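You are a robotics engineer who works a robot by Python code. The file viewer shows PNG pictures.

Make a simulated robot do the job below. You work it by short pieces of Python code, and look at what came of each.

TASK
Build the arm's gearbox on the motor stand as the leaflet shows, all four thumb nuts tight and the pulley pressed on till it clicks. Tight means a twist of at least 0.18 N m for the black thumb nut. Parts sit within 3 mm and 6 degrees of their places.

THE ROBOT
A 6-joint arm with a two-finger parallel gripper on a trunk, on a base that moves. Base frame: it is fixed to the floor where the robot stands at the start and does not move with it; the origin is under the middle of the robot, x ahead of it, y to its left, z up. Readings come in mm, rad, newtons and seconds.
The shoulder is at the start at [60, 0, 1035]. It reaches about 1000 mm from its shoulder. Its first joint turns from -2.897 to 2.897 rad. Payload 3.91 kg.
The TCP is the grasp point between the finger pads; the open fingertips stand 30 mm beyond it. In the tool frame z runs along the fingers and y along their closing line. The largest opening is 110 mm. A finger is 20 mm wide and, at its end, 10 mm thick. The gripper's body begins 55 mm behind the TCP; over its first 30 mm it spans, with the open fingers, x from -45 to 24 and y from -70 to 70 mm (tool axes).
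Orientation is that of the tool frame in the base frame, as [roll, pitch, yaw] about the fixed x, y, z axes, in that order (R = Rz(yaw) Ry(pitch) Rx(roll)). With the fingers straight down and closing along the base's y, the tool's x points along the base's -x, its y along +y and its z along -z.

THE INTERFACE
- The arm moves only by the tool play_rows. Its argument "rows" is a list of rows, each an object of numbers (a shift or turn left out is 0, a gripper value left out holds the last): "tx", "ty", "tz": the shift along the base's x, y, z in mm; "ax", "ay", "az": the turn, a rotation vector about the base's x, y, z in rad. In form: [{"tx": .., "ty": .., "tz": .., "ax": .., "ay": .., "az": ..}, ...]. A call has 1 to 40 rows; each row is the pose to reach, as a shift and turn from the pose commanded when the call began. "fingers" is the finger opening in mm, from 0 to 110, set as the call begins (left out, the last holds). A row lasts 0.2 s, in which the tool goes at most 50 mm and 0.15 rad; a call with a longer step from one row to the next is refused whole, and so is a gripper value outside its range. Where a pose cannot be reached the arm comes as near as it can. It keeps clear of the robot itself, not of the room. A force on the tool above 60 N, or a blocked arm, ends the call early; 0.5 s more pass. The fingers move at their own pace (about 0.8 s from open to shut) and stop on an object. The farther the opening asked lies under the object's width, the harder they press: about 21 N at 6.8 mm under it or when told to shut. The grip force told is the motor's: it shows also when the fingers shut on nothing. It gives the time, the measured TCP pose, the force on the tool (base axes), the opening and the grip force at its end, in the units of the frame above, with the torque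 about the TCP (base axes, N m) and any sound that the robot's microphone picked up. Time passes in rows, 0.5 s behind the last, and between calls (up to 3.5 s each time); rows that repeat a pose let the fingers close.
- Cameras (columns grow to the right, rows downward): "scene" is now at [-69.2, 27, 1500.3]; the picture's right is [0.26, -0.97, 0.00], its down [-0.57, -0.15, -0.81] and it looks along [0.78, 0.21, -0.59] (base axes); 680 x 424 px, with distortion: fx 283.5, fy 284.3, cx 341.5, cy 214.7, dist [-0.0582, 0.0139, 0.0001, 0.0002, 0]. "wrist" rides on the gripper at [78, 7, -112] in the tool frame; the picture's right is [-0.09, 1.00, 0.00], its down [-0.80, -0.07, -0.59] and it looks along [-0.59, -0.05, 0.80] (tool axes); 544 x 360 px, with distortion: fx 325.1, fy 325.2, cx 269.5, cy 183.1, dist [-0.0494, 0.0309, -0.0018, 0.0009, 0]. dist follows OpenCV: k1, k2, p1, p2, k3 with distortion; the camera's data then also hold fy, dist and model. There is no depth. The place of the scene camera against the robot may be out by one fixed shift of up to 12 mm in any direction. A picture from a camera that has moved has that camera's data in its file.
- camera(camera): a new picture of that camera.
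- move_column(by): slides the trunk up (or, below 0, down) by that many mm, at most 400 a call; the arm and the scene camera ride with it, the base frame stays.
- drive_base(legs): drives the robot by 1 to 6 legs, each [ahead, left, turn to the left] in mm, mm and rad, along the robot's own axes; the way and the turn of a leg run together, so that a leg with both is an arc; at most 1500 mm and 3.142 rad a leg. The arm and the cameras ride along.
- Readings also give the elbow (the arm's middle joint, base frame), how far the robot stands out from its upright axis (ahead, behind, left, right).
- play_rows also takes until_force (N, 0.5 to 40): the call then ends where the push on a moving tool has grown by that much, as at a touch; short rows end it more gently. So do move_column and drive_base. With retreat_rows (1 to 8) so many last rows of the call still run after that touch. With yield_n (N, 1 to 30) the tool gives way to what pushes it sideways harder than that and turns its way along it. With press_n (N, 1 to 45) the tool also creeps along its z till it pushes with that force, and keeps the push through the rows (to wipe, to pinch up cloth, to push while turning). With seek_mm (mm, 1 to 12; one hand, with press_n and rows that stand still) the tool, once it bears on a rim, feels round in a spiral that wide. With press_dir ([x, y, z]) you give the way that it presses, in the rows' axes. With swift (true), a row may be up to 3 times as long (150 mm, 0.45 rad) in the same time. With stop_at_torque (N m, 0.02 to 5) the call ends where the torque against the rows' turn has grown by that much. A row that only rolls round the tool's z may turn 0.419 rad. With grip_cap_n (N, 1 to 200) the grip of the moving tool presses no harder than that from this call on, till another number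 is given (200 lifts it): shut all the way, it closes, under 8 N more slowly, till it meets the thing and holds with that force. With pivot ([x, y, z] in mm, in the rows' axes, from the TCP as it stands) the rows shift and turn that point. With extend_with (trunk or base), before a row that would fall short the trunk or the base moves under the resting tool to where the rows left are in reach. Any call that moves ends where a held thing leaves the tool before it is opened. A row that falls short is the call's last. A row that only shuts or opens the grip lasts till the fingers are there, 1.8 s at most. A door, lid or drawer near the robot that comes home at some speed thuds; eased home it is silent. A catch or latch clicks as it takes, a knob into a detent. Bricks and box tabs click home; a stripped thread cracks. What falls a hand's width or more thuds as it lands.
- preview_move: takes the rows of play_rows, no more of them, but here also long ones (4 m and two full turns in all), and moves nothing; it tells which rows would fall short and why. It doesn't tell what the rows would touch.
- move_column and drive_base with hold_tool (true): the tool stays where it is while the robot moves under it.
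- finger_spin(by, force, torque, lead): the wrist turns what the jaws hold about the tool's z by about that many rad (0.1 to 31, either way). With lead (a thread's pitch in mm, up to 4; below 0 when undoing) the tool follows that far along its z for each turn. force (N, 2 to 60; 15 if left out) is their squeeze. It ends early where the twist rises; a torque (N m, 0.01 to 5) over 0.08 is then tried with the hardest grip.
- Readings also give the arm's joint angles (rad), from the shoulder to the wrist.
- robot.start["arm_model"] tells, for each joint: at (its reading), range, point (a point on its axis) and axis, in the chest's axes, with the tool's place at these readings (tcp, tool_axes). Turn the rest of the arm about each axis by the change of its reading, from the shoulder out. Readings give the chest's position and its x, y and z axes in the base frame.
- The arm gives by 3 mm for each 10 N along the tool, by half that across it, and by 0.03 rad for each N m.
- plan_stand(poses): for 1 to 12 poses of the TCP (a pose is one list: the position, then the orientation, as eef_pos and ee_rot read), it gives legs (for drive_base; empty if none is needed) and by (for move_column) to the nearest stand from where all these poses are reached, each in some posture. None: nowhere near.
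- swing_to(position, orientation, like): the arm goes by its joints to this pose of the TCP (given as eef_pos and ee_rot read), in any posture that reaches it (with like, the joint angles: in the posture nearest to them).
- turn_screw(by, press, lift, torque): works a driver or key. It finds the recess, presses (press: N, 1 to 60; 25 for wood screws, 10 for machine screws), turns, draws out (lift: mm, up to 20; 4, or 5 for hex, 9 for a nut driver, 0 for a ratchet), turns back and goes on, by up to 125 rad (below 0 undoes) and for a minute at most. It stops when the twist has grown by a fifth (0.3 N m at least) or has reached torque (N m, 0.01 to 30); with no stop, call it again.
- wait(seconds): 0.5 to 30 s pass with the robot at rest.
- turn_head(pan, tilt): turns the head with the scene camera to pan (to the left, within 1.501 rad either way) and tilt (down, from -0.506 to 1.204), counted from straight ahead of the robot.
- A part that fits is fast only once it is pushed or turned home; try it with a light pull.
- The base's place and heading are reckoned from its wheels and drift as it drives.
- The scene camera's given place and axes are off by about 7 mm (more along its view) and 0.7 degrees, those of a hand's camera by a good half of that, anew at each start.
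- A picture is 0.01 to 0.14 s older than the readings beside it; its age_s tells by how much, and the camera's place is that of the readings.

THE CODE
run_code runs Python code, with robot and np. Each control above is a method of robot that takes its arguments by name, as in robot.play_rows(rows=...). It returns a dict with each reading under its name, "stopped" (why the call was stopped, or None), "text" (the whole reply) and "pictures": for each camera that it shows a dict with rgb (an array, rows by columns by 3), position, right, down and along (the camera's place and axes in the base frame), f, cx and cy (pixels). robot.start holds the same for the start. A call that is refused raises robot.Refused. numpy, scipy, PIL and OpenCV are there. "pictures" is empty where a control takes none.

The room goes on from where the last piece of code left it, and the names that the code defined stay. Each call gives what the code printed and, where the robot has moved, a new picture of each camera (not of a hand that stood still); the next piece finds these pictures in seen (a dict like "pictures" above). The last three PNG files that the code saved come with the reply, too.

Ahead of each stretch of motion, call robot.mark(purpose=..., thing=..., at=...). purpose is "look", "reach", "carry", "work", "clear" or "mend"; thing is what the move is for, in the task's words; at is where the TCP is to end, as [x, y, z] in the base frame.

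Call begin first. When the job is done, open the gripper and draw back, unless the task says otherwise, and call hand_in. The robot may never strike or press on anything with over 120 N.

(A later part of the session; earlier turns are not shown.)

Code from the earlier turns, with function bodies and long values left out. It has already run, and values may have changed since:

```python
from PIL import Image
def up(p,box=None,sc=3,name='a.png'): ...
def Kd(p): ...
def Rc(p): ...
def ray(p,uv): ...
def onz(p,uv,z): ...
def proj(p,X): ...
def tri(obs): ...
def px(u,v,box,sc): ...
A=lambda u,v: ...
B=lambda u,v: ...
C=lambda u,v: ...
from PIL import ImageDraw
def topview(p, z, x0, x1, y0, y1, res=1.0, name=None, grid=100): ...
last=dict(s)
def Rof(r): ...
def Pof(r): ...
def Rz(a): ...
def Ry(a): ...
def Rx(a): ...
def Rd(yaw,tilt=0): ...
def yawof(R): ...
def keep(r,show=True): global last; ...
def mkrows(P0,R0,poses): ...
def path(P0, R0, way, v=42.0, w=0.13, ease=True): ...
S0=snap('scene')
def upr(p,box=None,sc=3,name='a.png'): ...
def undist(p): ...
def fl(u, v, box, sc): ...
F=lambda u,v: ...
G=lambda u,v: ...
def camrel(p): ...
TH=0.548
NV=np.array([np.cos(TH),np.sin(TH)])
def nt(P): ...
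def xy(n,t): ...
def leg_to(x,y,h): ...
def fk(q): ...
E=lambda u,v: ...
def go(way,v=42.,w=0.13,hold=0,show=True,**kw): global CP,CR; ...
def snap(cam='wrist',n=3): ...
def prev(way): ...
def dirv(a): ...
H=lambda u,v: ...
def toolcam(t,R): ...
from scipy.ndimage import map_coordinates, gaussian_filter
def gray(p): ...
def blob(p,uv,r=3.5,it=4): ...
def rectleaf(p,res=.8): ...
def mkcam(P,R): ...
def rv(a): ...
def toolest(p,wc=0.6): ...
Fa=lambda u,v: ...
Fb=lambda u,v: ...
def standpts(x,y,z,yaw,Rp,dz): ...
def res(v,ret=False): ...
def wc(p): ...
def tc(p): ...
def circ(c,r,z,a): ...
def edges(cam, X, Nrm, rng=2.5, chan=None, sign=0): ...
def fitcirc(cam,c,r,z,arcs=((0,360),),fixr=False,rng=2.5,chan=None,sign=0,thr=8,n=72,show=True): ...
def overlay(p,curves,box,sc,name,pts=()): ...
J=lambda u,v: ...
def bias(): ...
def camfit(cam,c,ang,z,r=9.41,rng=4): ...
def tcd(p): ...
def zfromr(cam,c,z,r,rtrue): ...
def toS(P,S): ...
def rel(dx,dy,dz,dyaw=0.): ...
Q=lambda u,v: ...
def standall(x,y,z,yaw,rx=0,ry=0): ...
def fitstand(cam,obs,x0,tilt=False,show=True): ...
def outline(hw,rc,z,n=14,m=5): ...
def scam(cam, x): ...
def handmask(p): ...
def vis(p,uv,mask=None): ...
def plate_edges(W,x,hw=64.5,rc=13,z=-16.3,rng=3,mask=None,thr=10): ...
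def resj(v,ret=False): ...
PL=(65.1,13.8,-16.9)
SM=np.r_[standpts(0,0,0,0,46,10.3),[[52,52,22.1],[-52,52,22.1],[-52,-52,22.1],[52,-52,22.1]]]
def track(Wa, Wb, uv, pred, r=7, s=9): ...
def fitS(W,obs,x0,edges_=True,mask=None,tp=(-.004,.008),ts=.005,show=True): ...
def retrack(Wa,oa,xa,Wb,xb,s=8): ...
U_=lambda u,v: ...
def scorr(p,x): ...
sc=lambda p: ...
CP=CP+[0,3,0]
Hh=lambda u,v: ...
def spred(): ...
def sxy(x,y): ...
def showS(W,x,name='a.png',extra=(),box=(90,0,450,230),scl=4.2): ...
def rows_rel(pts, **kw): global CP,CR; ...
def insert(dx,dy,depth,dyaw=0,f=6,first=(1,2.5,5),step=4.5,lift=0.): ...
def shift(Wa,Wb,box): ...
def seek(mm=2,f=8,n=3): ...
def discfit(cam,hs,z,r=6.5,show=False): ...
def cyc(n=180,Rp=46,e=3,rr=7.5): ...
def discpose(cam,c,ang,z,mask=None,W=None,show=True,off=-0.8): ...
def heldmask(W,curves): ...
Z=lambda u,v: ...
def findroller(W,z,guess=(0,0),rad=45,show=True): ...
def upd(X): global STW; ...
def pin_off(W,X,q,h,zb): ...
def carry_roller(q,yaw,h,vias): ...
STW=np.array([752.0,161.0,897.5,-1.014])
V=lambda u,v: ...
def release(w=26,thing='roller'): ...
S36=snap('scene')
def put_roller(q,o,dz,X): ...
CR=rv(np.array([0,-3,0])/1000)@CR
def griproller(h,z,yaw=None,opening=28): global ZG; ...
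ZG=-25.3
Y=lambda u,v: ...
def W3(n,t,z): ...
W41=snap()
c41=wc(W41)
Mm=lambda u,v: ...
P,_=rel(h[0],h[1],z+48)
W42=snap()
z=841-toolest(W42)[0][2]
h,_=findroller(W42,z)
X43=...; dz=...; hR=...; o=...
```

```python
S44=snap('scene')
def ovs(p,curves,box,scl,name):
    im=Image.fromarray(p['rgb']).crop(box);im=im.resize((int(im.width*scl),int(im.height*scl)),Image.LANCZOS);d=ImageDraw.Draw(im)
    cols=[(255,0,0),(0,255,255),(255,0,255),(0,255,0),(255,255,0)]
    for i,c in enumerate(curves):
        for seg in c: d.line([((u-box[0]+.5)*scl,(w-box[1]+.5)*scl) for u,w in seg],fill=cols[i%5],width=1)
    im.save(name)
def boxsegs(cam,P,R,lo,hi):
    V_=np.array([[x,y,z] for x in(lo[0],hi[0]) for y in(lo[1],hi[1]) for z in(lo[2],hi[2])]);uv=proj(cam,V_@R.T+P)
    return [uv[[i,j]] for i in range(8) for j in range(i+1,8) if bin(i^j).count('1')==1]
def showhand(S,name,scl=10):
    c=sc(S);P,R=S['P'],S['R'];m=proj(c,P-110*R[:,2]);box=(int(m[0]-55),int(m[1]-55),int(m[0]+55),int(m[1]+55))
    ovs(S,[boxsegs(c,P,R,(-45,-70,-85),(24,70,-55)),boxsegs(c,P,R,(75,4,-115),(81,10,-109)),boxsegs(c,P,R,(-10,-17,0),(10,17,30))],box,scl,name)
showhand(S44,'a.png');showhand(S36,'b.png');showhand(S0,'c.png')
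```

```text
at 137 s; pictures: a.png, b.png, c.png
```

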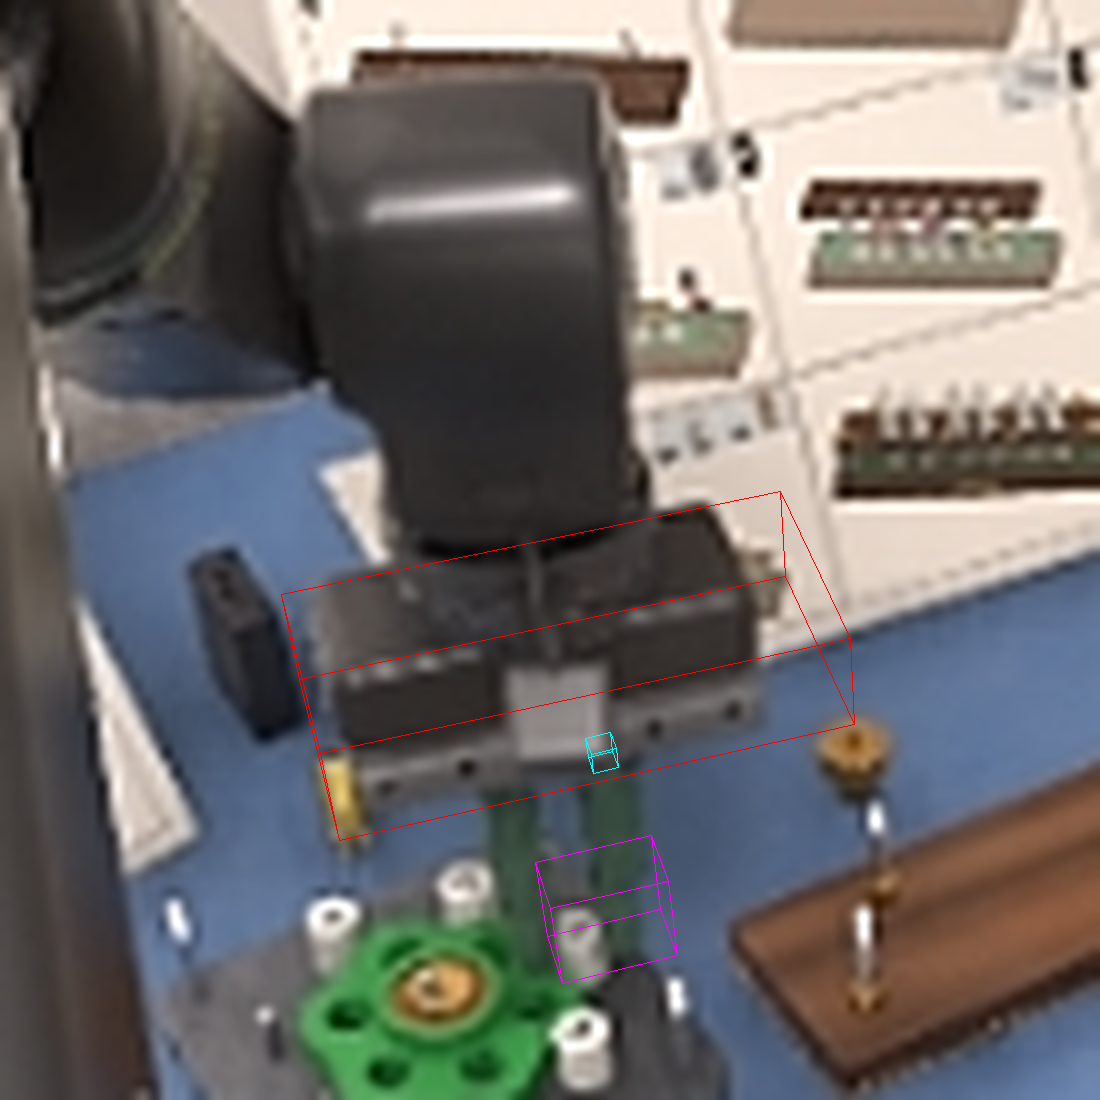

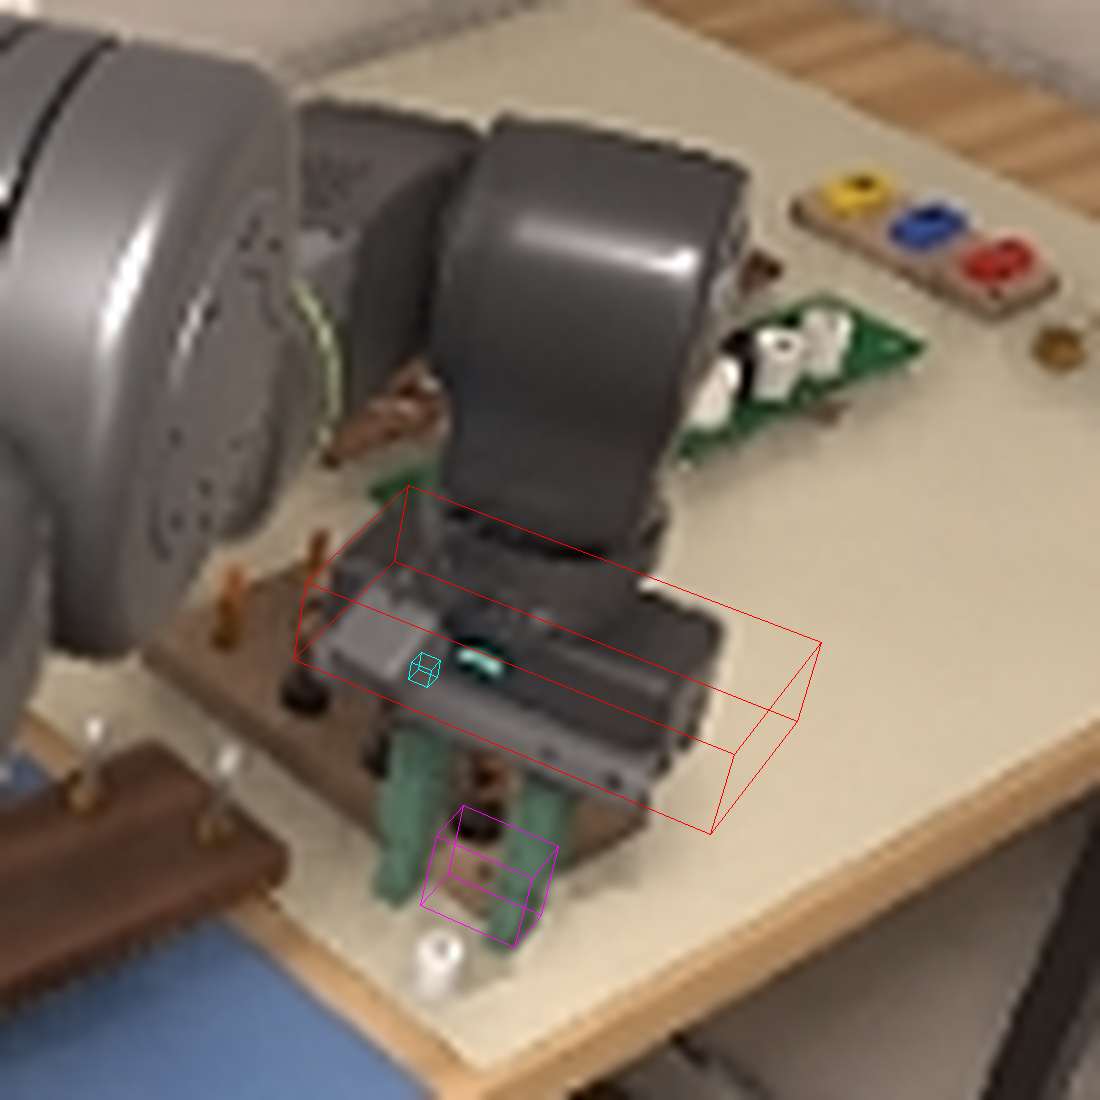

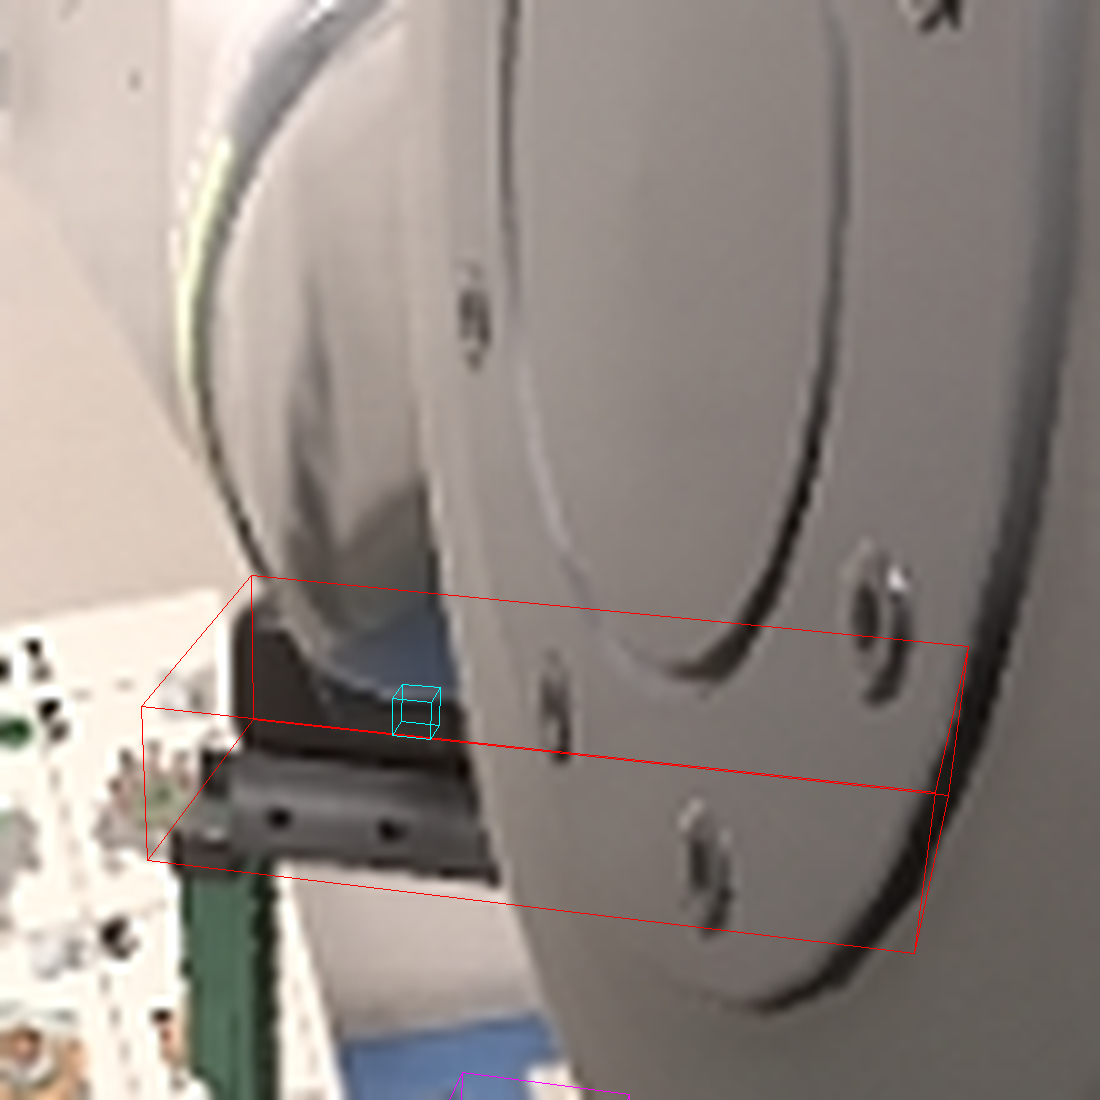

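```python
release()
robot.mark(purpose='reach',thing='roller',at=[684,931,1050])
go([(CP+[0,0,55],Rd(.31)),(W3(740,-200,1030),Rd(.4)),(W3(780,20,1085),Rd(.548))],fingers=28)
L=leg_to(*xy(254,378),TH);print(L)
b0=np.array(last['robot x, y, heading']);P0_=Pof(last)
r=keep(robot.drive_base(legs=[L]));b1=np.array(r['robot x, y, heading']);print(b1,nt(b1))
def rebase(b0,b1):
    global CP,CR
    R=Rz(b1[2]-b0[2]);CP=R@(CP-[b0[0],b0[1],0])+[b1[0],b1[1],0];CR=R@CR;print('meas-cmd',Pof(last)-CP)
rebase(b0,b1)
keep(robot.turn_head(pan=-0.05,tilt=0.72))
W45=snap();S45=snap('scene')
```

```text
pos [ 655.3  424.  1085.3] yaw 0.543 z [    0.     3. -1000.] F [0.1, 0.3, 0.0] T [0.02, -0.01, 0.01] w 28.1 g 0.1 stop None
   > joints allow a turn about the tool's z of: [2.793, -3.142]
   meas-cmd [-0.06  0.56  0.3 ] [ 3. -0. -5.]
[5.89313302020883, 401.637916668588, -0.007000000000000006]
pos [ 447.4  769.9 1086.5] yaw 0.539 z [    1.     1. -1000.] F [-0.1, -0.1, -0.2] T [-0.02, 0.0, 0.01] w 28.1 g 0.0 stop None
[ 10.8  457.     0.55] [247.31 384.45]
meas-cmd [4.97 1.42 1.5 ]
pos [ 445.5  771.1 1086.2] yaw 0.539 z [    1.     1. -1000.] F [-0.1, -0.9, 0.9] T [-0.04, 0.03, -0.02] w 28.1 g 0.0 stop None
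at 146 s; pictures: scene, wrist
```

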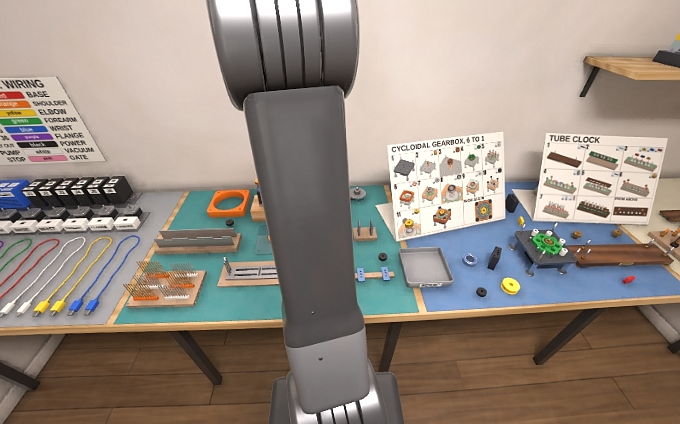

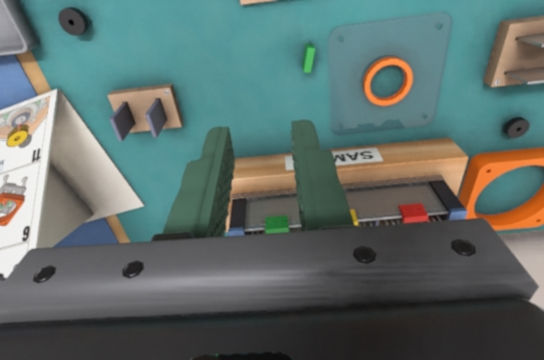

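```python
CP=Pof(last)*.5+toolest(W45)[0]*.5;CR=rv([0.002,0,0])@Rd(0.541)
c45=wc(W45)
n2,_,_=fitcirc(c45,onz(c45,(72,20),835),12,835,rng=3);print(n2,nt(n2))
print(nt(onz(c45,np.array([(58,89),(143,206),(468,157)]),824)))
Pl=W3(1035,440,1080);prev([(Pl,Rd(.548))])
robot.mark(purpose='reach',thing='roller',at=[684,931,865])
go([(Pl,Rd(.548))])
W46=snap();S46=snap('scene')
upr(W46,(0,0,544,200),3,'a.png')
```

```text
circ c [518.14 585.81] r 12.64 z 835.0 n 68/72 rms 0.38
[518.14 585.81] [747.46 230.09]
[[ 816.63  174.85]
 [1004.23  216.51]
 [ 964.2   686.67]]
every row is in reach
pos [ 654.   912.9 1080.7] yaw 0.548 z [    1.     2. -1000.] F [1.0, 1.2, 0.5] T [0.01, 0.01, 0.03] w 28.1 g 0.0 stop None
   > joints allow a turn about the tool's z of: [2.793, -3.142]
   meas-cmd [-0.21 -1.89  0.7 ] [ 2. -1. -0.]
at 148 s; pictures: scene, wrist, a.png
```

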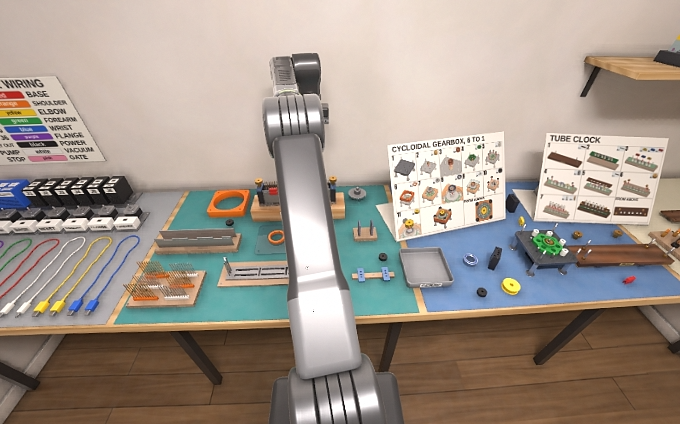

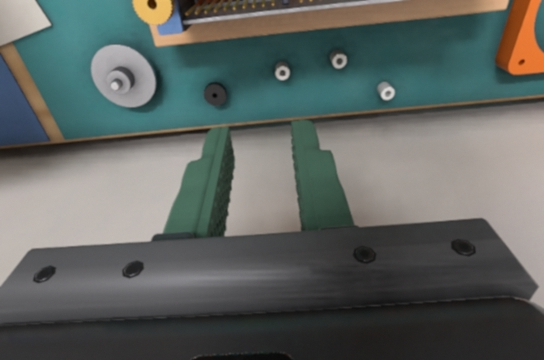

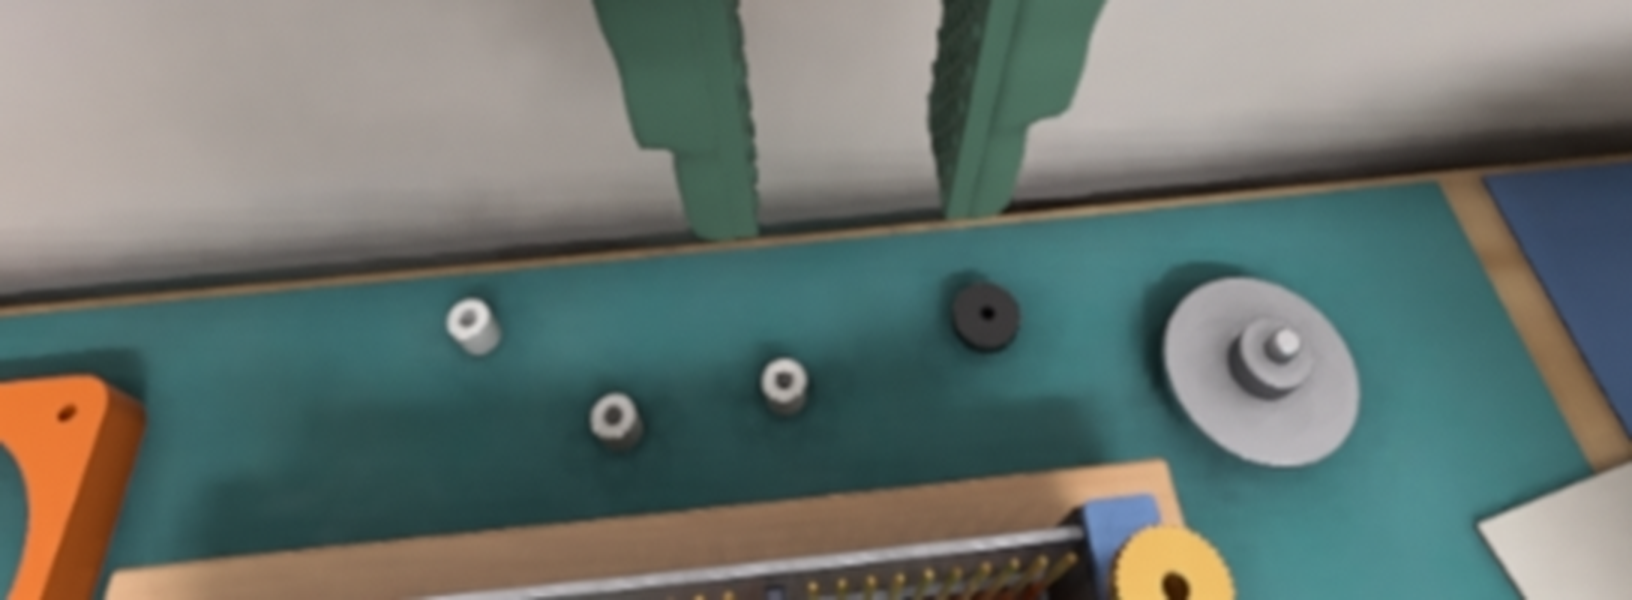

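```python
c46=wc(W46);N_=lambda u,v:fl(u,v,(0,0,544,200),3)
RL=[]
for n,uv,z in[('r5',N_(783,380),840.5),('r6',N_(613,416),840.5),('r7',N_(467,319),840.5),('nut4',N_(987,313),835),('back edge',N_(860,228),821),('back edge',N_(300,285),821),('block rear',N_(1163,461),873),('block rear',N_(115,573),873)]:
    P=onz(c46,uv,z);print(n,P,nt(P));RL.append(P)
upr(W46,(120,0,400,60),5.8,'a.png')
upr(W45,(210,160,490,245),5.8,'b.png')
up(S46,(240,165,375,230),11,'c.png')
```

```text
r5 [675.96 944.56 840.5 ] [1069.08  454.08]
r6 [638.32 992.16 840.5 ] [1061.75  514.32]
r7 [ 643.71 1060.65  840.5 ] [1102.03  569.98]
nut4 [733.8  887.96 835.  ] [1088.95  375.64]
back edge [751.14 948.59 821.  ] [1135.35  418.36]
back edge [ 628.13 1140.67  821.  ] [1130.42  646.4 ]
block rear [696.52 821.01 873.  ] [1022.25  337.92]
block rear [ 530.09 1088.2   873.  ] [1019.4   652.68]
at 148 s; pictures: a.png, b.png, c.png
```

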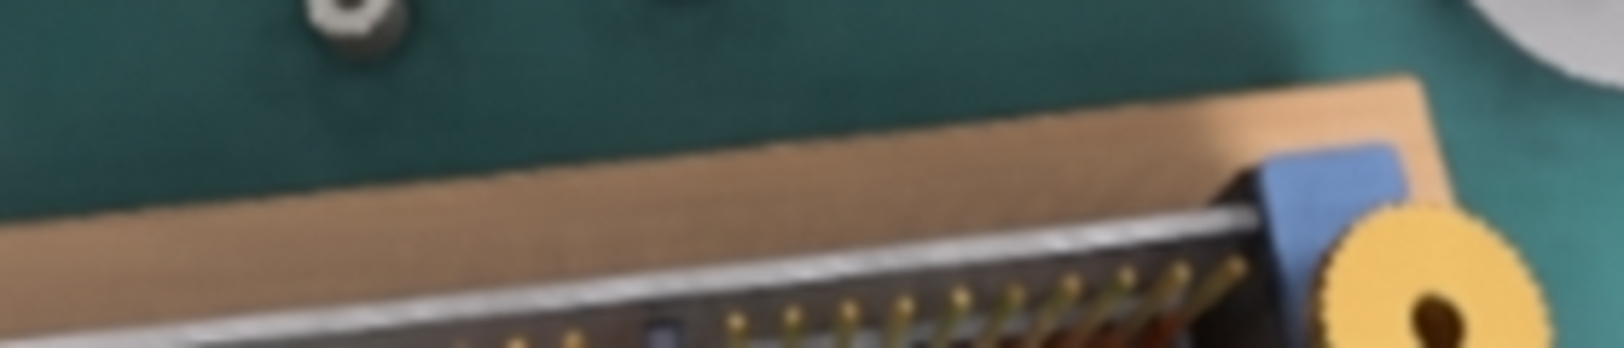

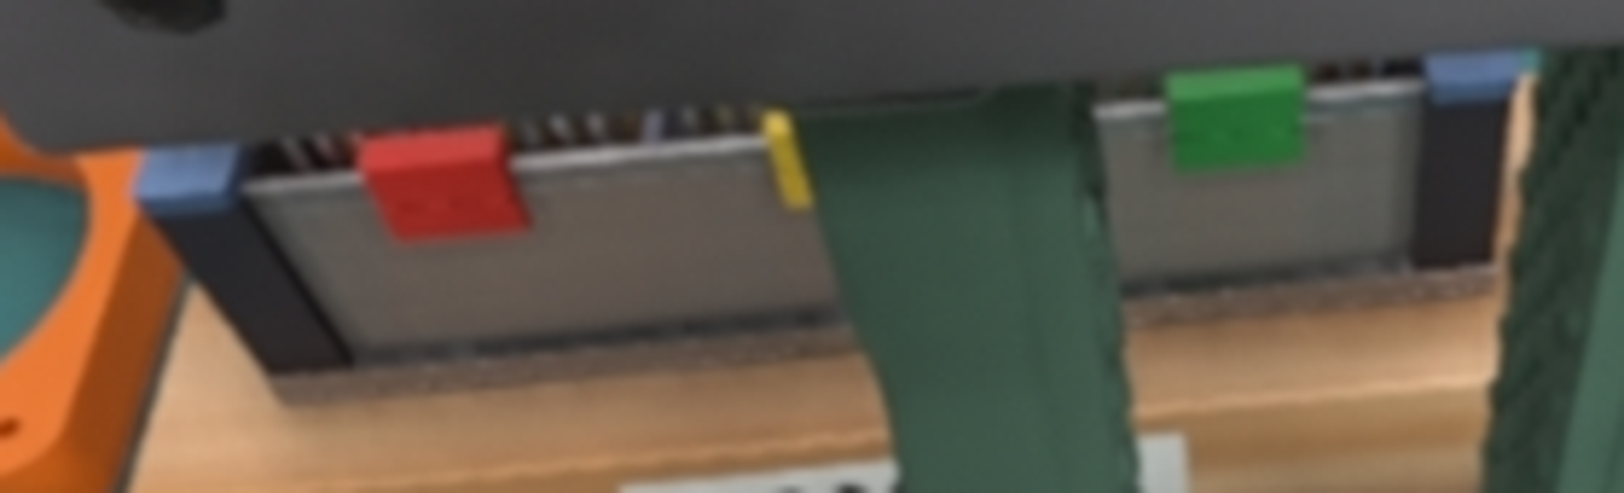

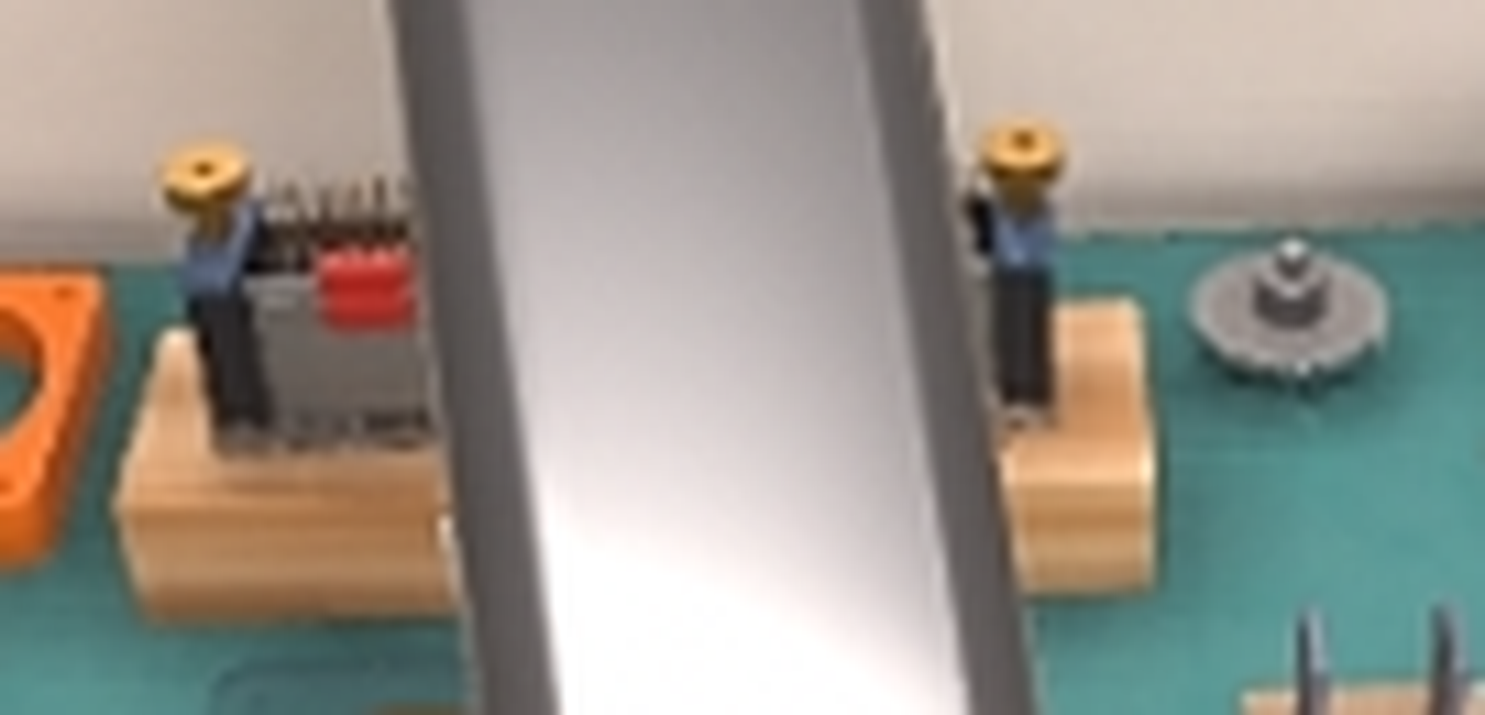

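```python
s46=sc(S46);O=lambda u,v:px(u,v,(240,165),11);Wf=lambda u,v:fl(u,v,(120,0,400,60),5.8);Wg=lambda u,v:fl(u,v,(210,160,490,245),5.8)
for n,o in {'knobR':[(s46,O(1022,141)),(c46,Wf(1438,322))],'hubtip':[(s46,O(1291,248)),(c46,N_(1285,342))],'blockBR':[(s46,O(1137,302)),(c46,N_(1163,461))],'blockBL':[(s46,O(168,330)),(c46,N_(115,573))],'housing hole':[(s46,O(65,292)),(c46,N_(66,413))],
  'blue front R':[(s46,O(1052,255)),(c45,Wg(1512,88))],'red top':[(s46,O(322,258)),(c45,Wg(358,140))]}.items():
    X,r=tri(o);print(n,X,nt(X),r)
for z in(940,945,950,955):
    print(z,'needle',nt(onz(c46,Wf(900,308),z)),nt(onz(s46,O(380,182),z)),'rear plate',nt(onz(c46,Wf(900,245),z)),'blue rear',nt(onz(c46,Wf(1395,148),z)),'knobL',nt(onz(s46,O(205,168),z+10)))
print([nt(onz(c46,np.array([N_(1100,180),N_(1100,195)]),821))])
```

```text
knobR [638.12 831.82 968.36] [978.04 377.57] [array([ 0.5, -0.2]), array([ 2.5, -1. ])]
hubtip [750.38 794.77 872.77] [1054.56  287.45] [array([ 0.3, -0.2]), array([ 1.2, -0.7])]
blockBR [693.98 822.85 876.41] [1021.05  340.81] [array([ 0.4, -0.2]), array([ 1.6, -0.7])]
blockBL [ 528.79 1091.8   873.28] [1020.17  656.43] [array([0.8, 0.5]), array([4.3, 0.6])]
housing hole [ 551.73 1166.38  847.2 ] [1078.6   708.14] [array([0.8, 0.6]), array([3.9, 1. ])]
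blue front R [610.84 807.93 951.19] [942.31 371.39] [array([-0.,  0.]), array([-0. ,  0.1])]
red top [ 517.47 1005.61  938.98] [965.6  588.76] [array([0.4, 0.4]), array([1.4, 1.1])]
940 needle [988.9  429.64] [1006.34  578.09] rear plate [995.66 428.74] blue rear [1000.6  366.1] knobL [1001.72  629.61]
945 needle [988.24 430.03] [998.87 576.31] rear plate [994.87 429.14] blue rear [999.71 367.76] knobL [994.15 627.32]
950 needle [987.59 430.42] [991.4  574.53] rear plate [994.08 429.55] blue rear [998.82 369.42] knobL [986.58 625.02]
955 needle [986.93 430.81] [983.93 572.75] rear plate [993.29 429.96] blue rear [997.93 371.08] knobL [979.01 622.72]
[array([[1148.09,  313.12],
       [1141.  ,  314.98]])]
at 148 s; pictures: none, as the robot has not moved
```

```python
P=np.r_[RL[0][:2]-1.5*NV,945]
robot.mark(purpose='reach',thing='roller',at=[RL[0][0],RL[0][1],865])
go([(np.r_[P[:2]-4*NV,1020],Rd(.552)),(P,Rd(.555))],v=32)
W47=snap();z=840.3-toolest(W47)[0][2];h,_=findroller(W47,z,rad=20)
upr(W47,(0,0,544,250),3,'a.png')
```

```text
pos [677.  943.6 944.5] yaw 0.548 z [    1.     1. -1000.] F [-0.4, 0.1, 0.1] T [-0.02, -0.01, 0.0] w 28.1 g 0.1 stop None
   > joints allow a turn about the tool's z of: [2.793, -3.142]
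   meas-cmd [ 2.32 -0.18 -0.5 ] [ 1. -1. -7.]
roller score 134 hole [2.24 2.25] r 3.32 outer [2.23 2.35]
at 150 s; pictures: scene, wrist, a.png
```

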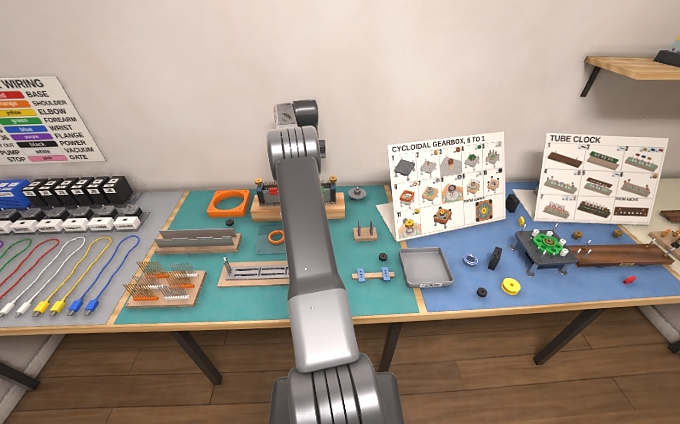

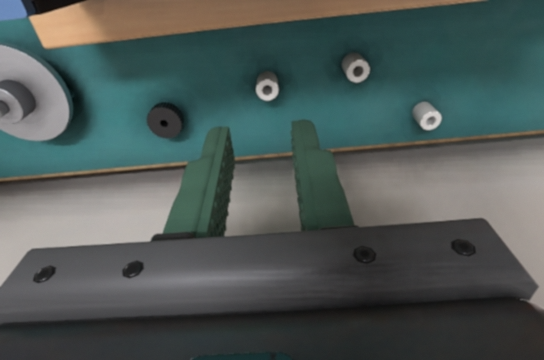

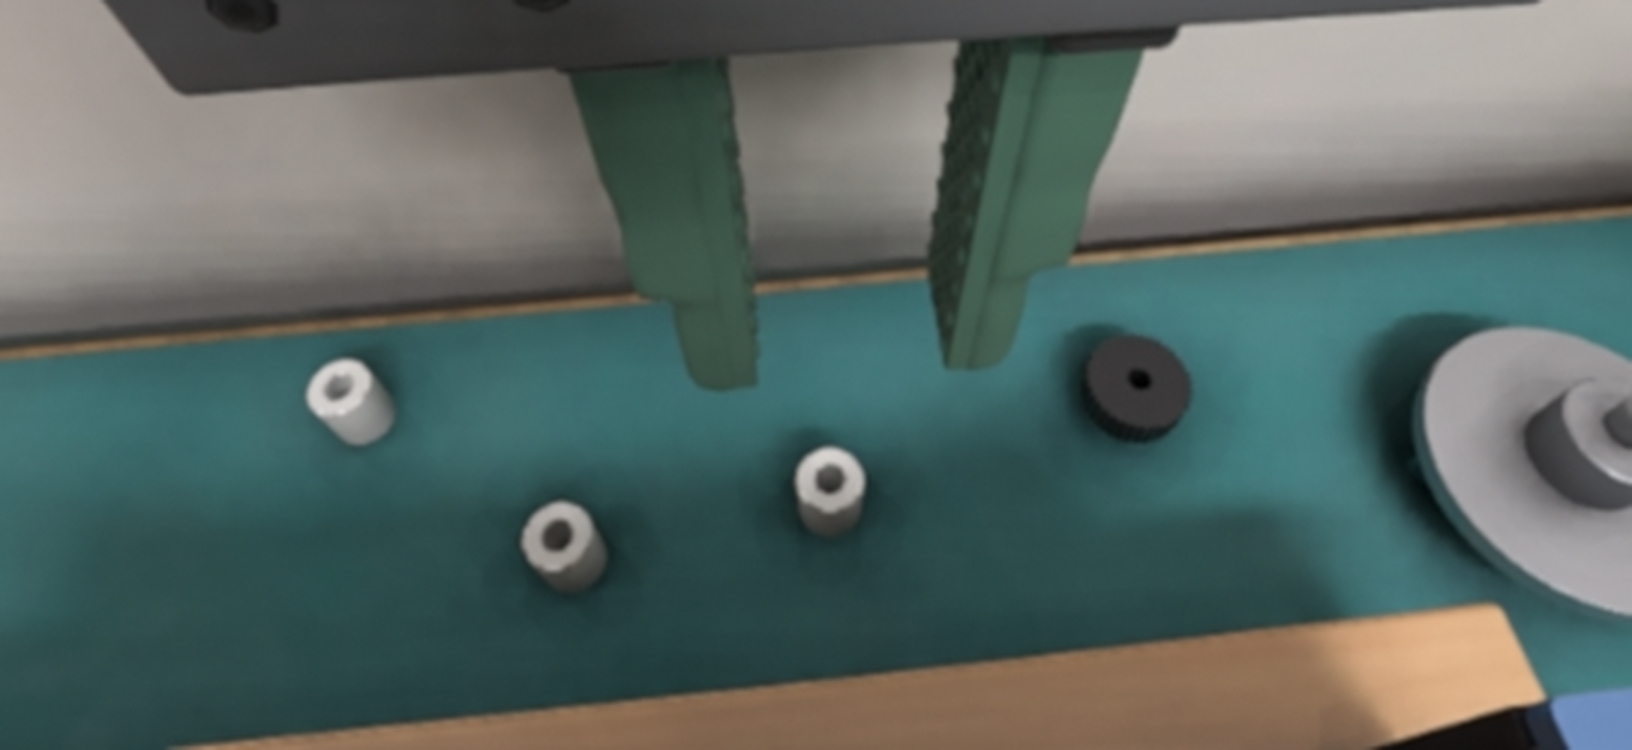

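```python
c47=wc(W47)
for n,uv,z_ in[('r5',Mm(830,478),840.3),('r6',Mm(557,535),840.3),('r7',Mm(339,386),840.3),('nut4',Mm(1140,379),835),('block rear',Mm(1495,606),873)]:
    P=onz(c47,uv,z_);print(n,P,nt(P))
print(tri([(c46,N_(783,380)),(c47,Mm(830,478))]),tri([(c46,N_(467,319)),(c47,Mm(339,386))]),tri([(c46,N_(1163,461)),(c47,Mm(1495,606))]),tri([(c46,Wf(1398,150)),(c47,Mm(1552,700))]))
P,_=rel(h[0]-1,h[1],z+47)
go([(P,CR)],v=20)
W48=snap();z=840.3-toolest(W48)[0][2];h,_=findroller(W48,z)
def profile(c,t0,t1):
    ns=np.arange(1115,1200,1.5);out=[]
    for n_ in ns:
        X=np.array([W3(n_,t,822) for t in np.linspace(t0,t1,30)]);uv=proj(c,X);out.append(map_coordinates(c['rgb'][...,0].astype(float),[uv[:,1],uv[:,0]],order=1).mean())
    return ns,np.array(out)
for c in(c46,c47,wc(W48)):
    ns,pr=profile(c,530,560);print(' '.join('%d:%d'%(a,b) for a,b in zip(ns,pr)))
upr(W48,(0,100,544,250),3,'a.png')
```

```text
r5 [677.67 946.1  840.3 ] [1071.34  454.51]
r6 [639.42 994.07 840.3 ] [1063.68  515.38]
r7 [ 645.14 1062.59  840.3 ] [1104.27  570.89]
nut4 [735.93 889.02 835.  ] [1091.33  375.44]
block rear [697.84 823.02 873.  ] [1024.44  338.94]
(array([672.33, 942.81, 855.15]), [array([0.6, 0.7]), array([-1.1, -1.1])]) (array([ 642.74, 1055.96,  849.67]), [array([-0.4,  0.5]), array([ 0.6, -0.8])]) (array([699.06, 820.58, 868.64]), [array([0.1, 1.2]), array([-0.5, -2. ])]) (array([677.85, 824.1 , 892.79]), [array([ 0., -1.]), array([0.3, 1.9])])
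pos [676.4 946.  886.2] yaw 0.548 z [    1.     1. -1000.] F [-0.1, 0.4, 0.0] T [0.03, -0.03, 0.03] w 28.1 g 0.1 stop None
   > joints allow a turn about the tool's z of: [2.793, -3.142]
   meas-cmd [ 1.85 -0.34 -1.02] [ 1. -1. -7.]
roller score 105 hole [0.7  0.07] r 3.33 outer [0.78 0.04]
1115:60 1116:59 1118:58 1119:57 1121:57 1122:56 1124:56 1125:56 1127:59 1128:72 1130:96 1131:108 1133:86 1134:54 1136:43 1137:45 1139:56 1140:76 1142:87 1143:91 1145:93 1146:99 1148:106 1149:112 1151:117 1152:122 1154:128 1155:133 1157:137 1158:141 1160:144 1161:146 1163:146 1164:147 1166:149 1167:150 1169:152 1170:153 1172:155 1173:156 1175:157 1176:158 1178:158 1179:159 1181:159 1182:159 1184:159 1185:159 1187:159 1188:159 1190:160 1191:160 1193:160 1194:160 1196:160 1197:160 1199:160
1115:58 1116:58 1118:58 1119:57 1121:56 1122:55 1124:54 1125:54 1127:55 1128:55 1130:62 1131:86 1133:110 1134:90 1136:58 1137:55 1139:71 1140:85 1142:88 1143:90 1145:92 1146:95 1148:98 1149:104 1151:110 1152:115 1154:118 1155:123 1157:127 1158:128 1160:130 1161:132 1163:134 1164:134 1166:135 1167:137 1169:138 1170:137 1172:137 1173:136 1175:135 1176:135 1178:134 1179:135 1181:135 1182:134 1184:133 1185:132 1187:130 1188:129 1190:127 1191:124 1193:122 1194:121 1196:119 1197:118 1199:116
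1115:57 1116:57 1118:56 1119:55 1121:53 1122:52 1124:52 1125:51 1127:51 1128:52 1130:65 1131:98 1133:99 1134:79 1136:75 1137:75 1139:77 1140:77 1142:77 1143:77 1145:79 1146:82 1148:87 1149:88 1151:90 1152:96 1154:98 1155:99 1157:100 1158:101 1160:101 1161:102 1163:103 1164:104 1166:99 1167:72 1169:47 1170:46 1172:46 1173:47 1175:48 1176:49 1178:49 1179:49 1181:50 1182:50 1184:51 1185:51 1187:51 1188:51 1190:51 1191:52 1193:52 1194:52 1196:51 1197:51 1199:51
at 151 s; pictures: scene, wrist, a.png
```

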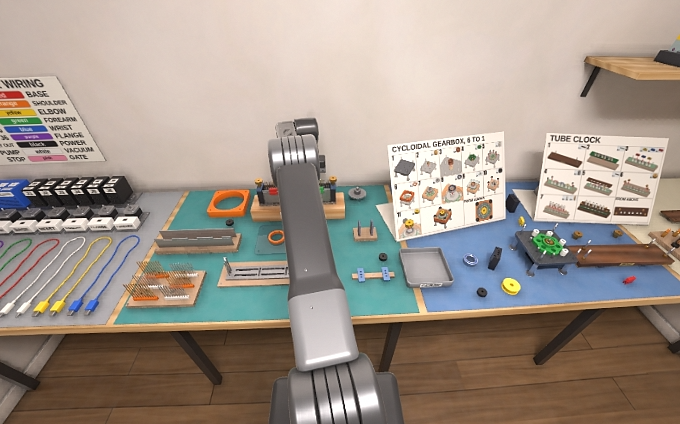

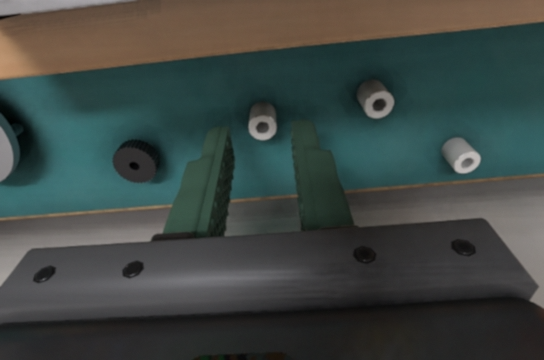

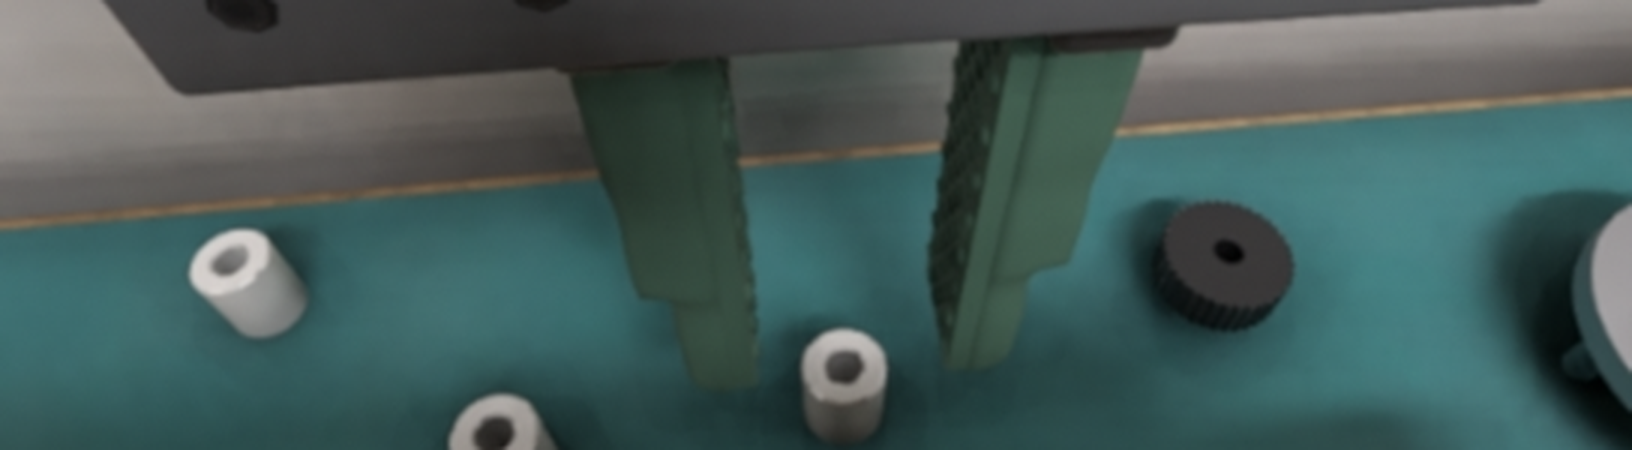

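```python
def griproller(h,z,yaw=None,opening=28,ztop=840.0,xoff=0,**kw):
    global ZG
    P,_=rel(h[0]-xoff,h[1],z+24);R=CR if yaw is None else Rz(yaw-yawof(CR))@CR
    robot.mark(purpose='reach',thing='roller',at=P.tolist())
    r=go([(np.r_[P[:2],P[2]+min(12,CP[2]-P[2]-3)],R),(P,R)],v=14,fingers=opening,**kw)
    if r['stopped']: return None
    W=snap();h,sco=findroller(W,-24,rad=25)
    if sco<40 or abs(h[0]-xoff)>3.5 or abs(h[1])>3: print('NOT centred');return None
    go([(CP,CR)],fingers=0)
    W2=snap();ZG=ztop-(toolest(W)[0][2]+toolest(W2)[0][2])/2;print('top in hand %.1f'%ZG)
    h,sco=findroller(W2,ZG,guess=(xoff,0),rad=6);return h
hR=griproller(h,z,None,until_force=4)
S49=snap('scene');up(S49,(490,205,600,295),10,'a.png')
```

```text
pos [675.8 946.9 864. ] yaw 0.548 z [    1.     1. -1000.] F [-0.3, -0.8, 0.2] T [0.01, 0.01, 0.01] w 28.1 g 0.0 stop None
   > joints allow a turn about the tool's z of: [2.793, -3.142]
   meas-cmd [ 0.69  0.14 -0.73] [ 1. -1. -7.]
roller score 83 hole [0.32 0.4 ] r 3.46 outer [0.3  0.38]
pos [675.9 946.8 864.1] yaw 0.556 z [    0.    -1. -1000.] F [0.4, -0.1, -0.9] T [-0.01, -0.01, -0.04] w 13.2 g 20.6 stop None
   > mean force: [0.05, 0.02, -0.02]
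   > joints allow a turn about the tool's z of: [2.793, -3.142]
   meas-cmd [ 0.79  0.04 -0.63] [-1. -0.  1.]
top in hand -23.4
roller score 32 hole [0.29 0.32] r 3.38 outer [0.26 0.17]
at 153 s; pictures: scene, wrist, a.png
```

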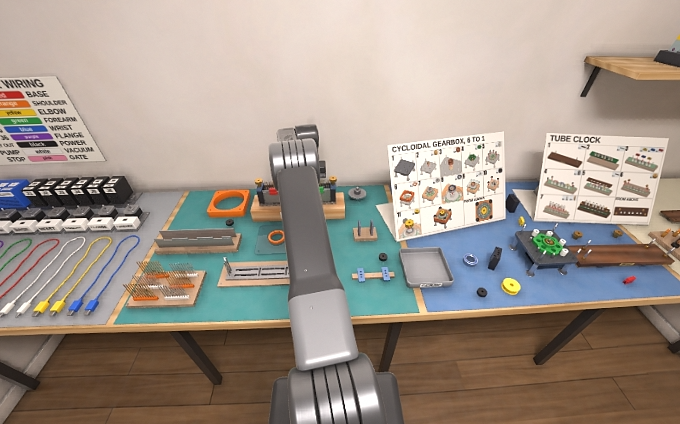

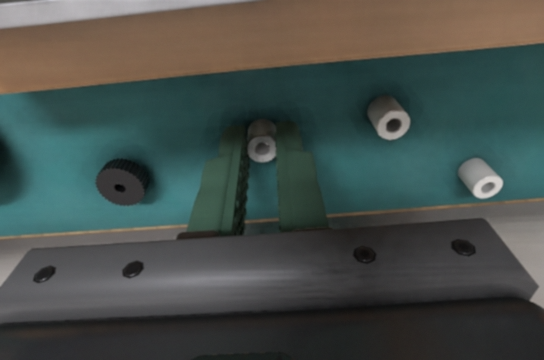

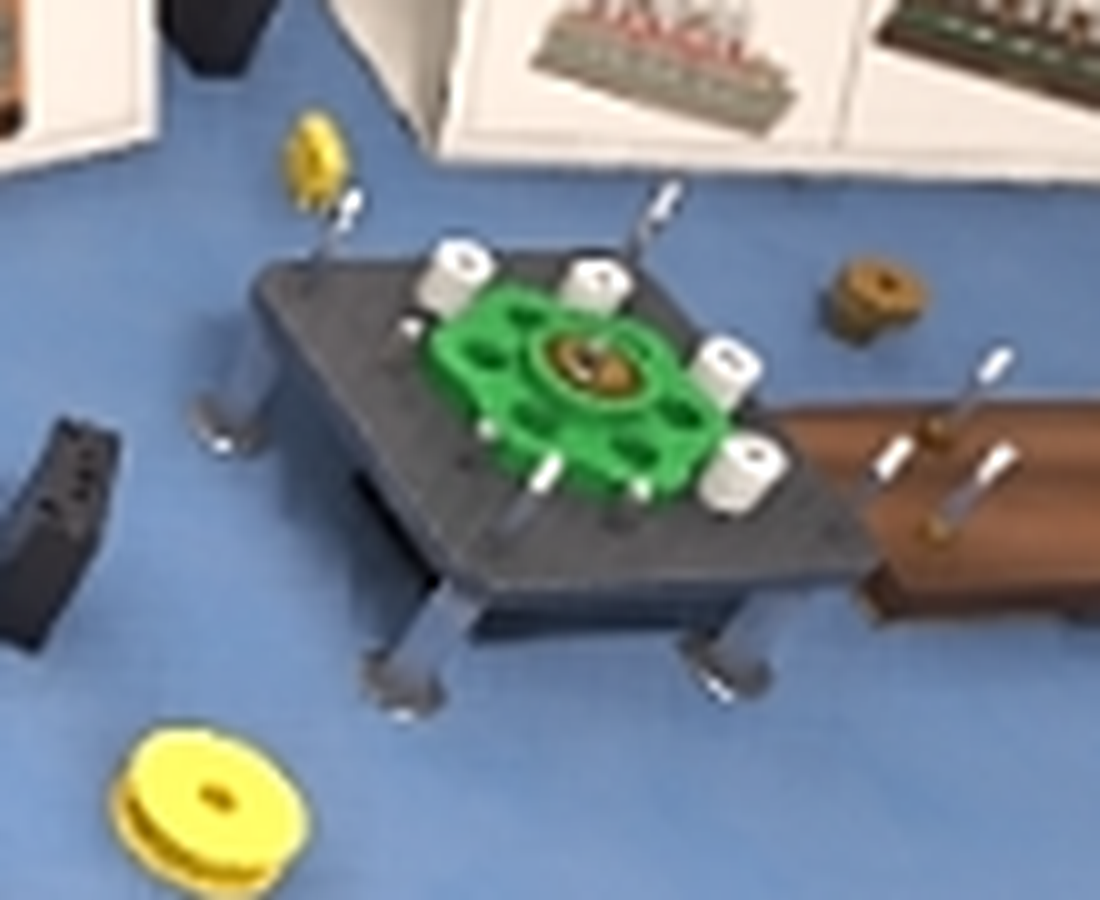

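```python
STW=np.r_[xy(*(nt(STW[:2])+[0,-3])),897.,-1.014+.008]
def coarse(W,x0,span=14,mask=None,zs=(0,)):
    im=gaussian_filter(W['rgb'].astype(float)@np.array([-1,0,1.]),1.0);P,N=outline(*PL);best=(-1e9,None);m=handmask(W) if mask is None else mask
    for dz in zs:
      for dyaw in(-.02,0,.02):
        for dx in np.arange(-span,span+.1,1.5):
          for dy in np.arange(-span,span+.1,1.5):
            x=np.array(x0[:4])+[dx,dy,dz,dyaw];R=Rz(x[3]);k=tcd(W)
            a=proj(k,np.r_[P+1.5*N,P-1.5*N]@R.T+x[:3]);n=len(P);ok=vis(W,a[:n],m)&vis(W,a[n:],m)
            v_=map_coordinates(im,[a[:,1],a[:,0]],order=1,mode='nearest');s_=np.clip(v_[:n]-v_[n:],-10,30)[ok].sum()
            if s_>best[0]: best=(s_,x)
    print('coarse',best);return best[1]
def back_to_stand(): 
    n_,t_=nt(CP[:2])
    return [(W3(n_-2,t_,CP[2]+75),CR),(W3(min(n_-20,1045),t_-2,1012),Rd(.55)),(W3(950,t_-25,1035),Rd(.5)),(W3(790,300,1025),Rd(.3)),(W3(700,-80,1005),Rd(-.15))]
T=sxy(*SM[5][:2]);YR=-0.3
way=back_to_stand()+[([T[0],T[1],975],Rd(YR))]
prev(way)
robot.mark(purpose='carry',thing='roller',at=[T[0],T[1],922])
go(way)
W50=snap();X50=fitS(W50,{},coarse(W50,spred()));showS(W50,X50);print(spred())
```

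```text
every row is in reach
pos [711.5 144.4 972.8] yaw -0.303 z [    5.     3. -1000.] F [-0.5, 0.0, 0.0] T [-0.03, 0.01, -0.03] w 13.2 g 21.1 stop None
   > joints allow a turn about the tool's z of: [2.967, -2.793]
   meas-cmd [ 2.39 -0.61 -2.2 ] [ 3. -5. -3.]
coarse (np.float64(1289.4293341901348), array([ 27.39,  34.49, -78.  ,  -0.71]))
stand [ 26.89  34.16 -76.33] mrad [-710.2   -6.1    7.5] pts [] edges (31, np.float64(0.07))
[ 36.89  27.49 -78.    -0.71]
at 160 s; pictures: scene, wrist, a.png
```

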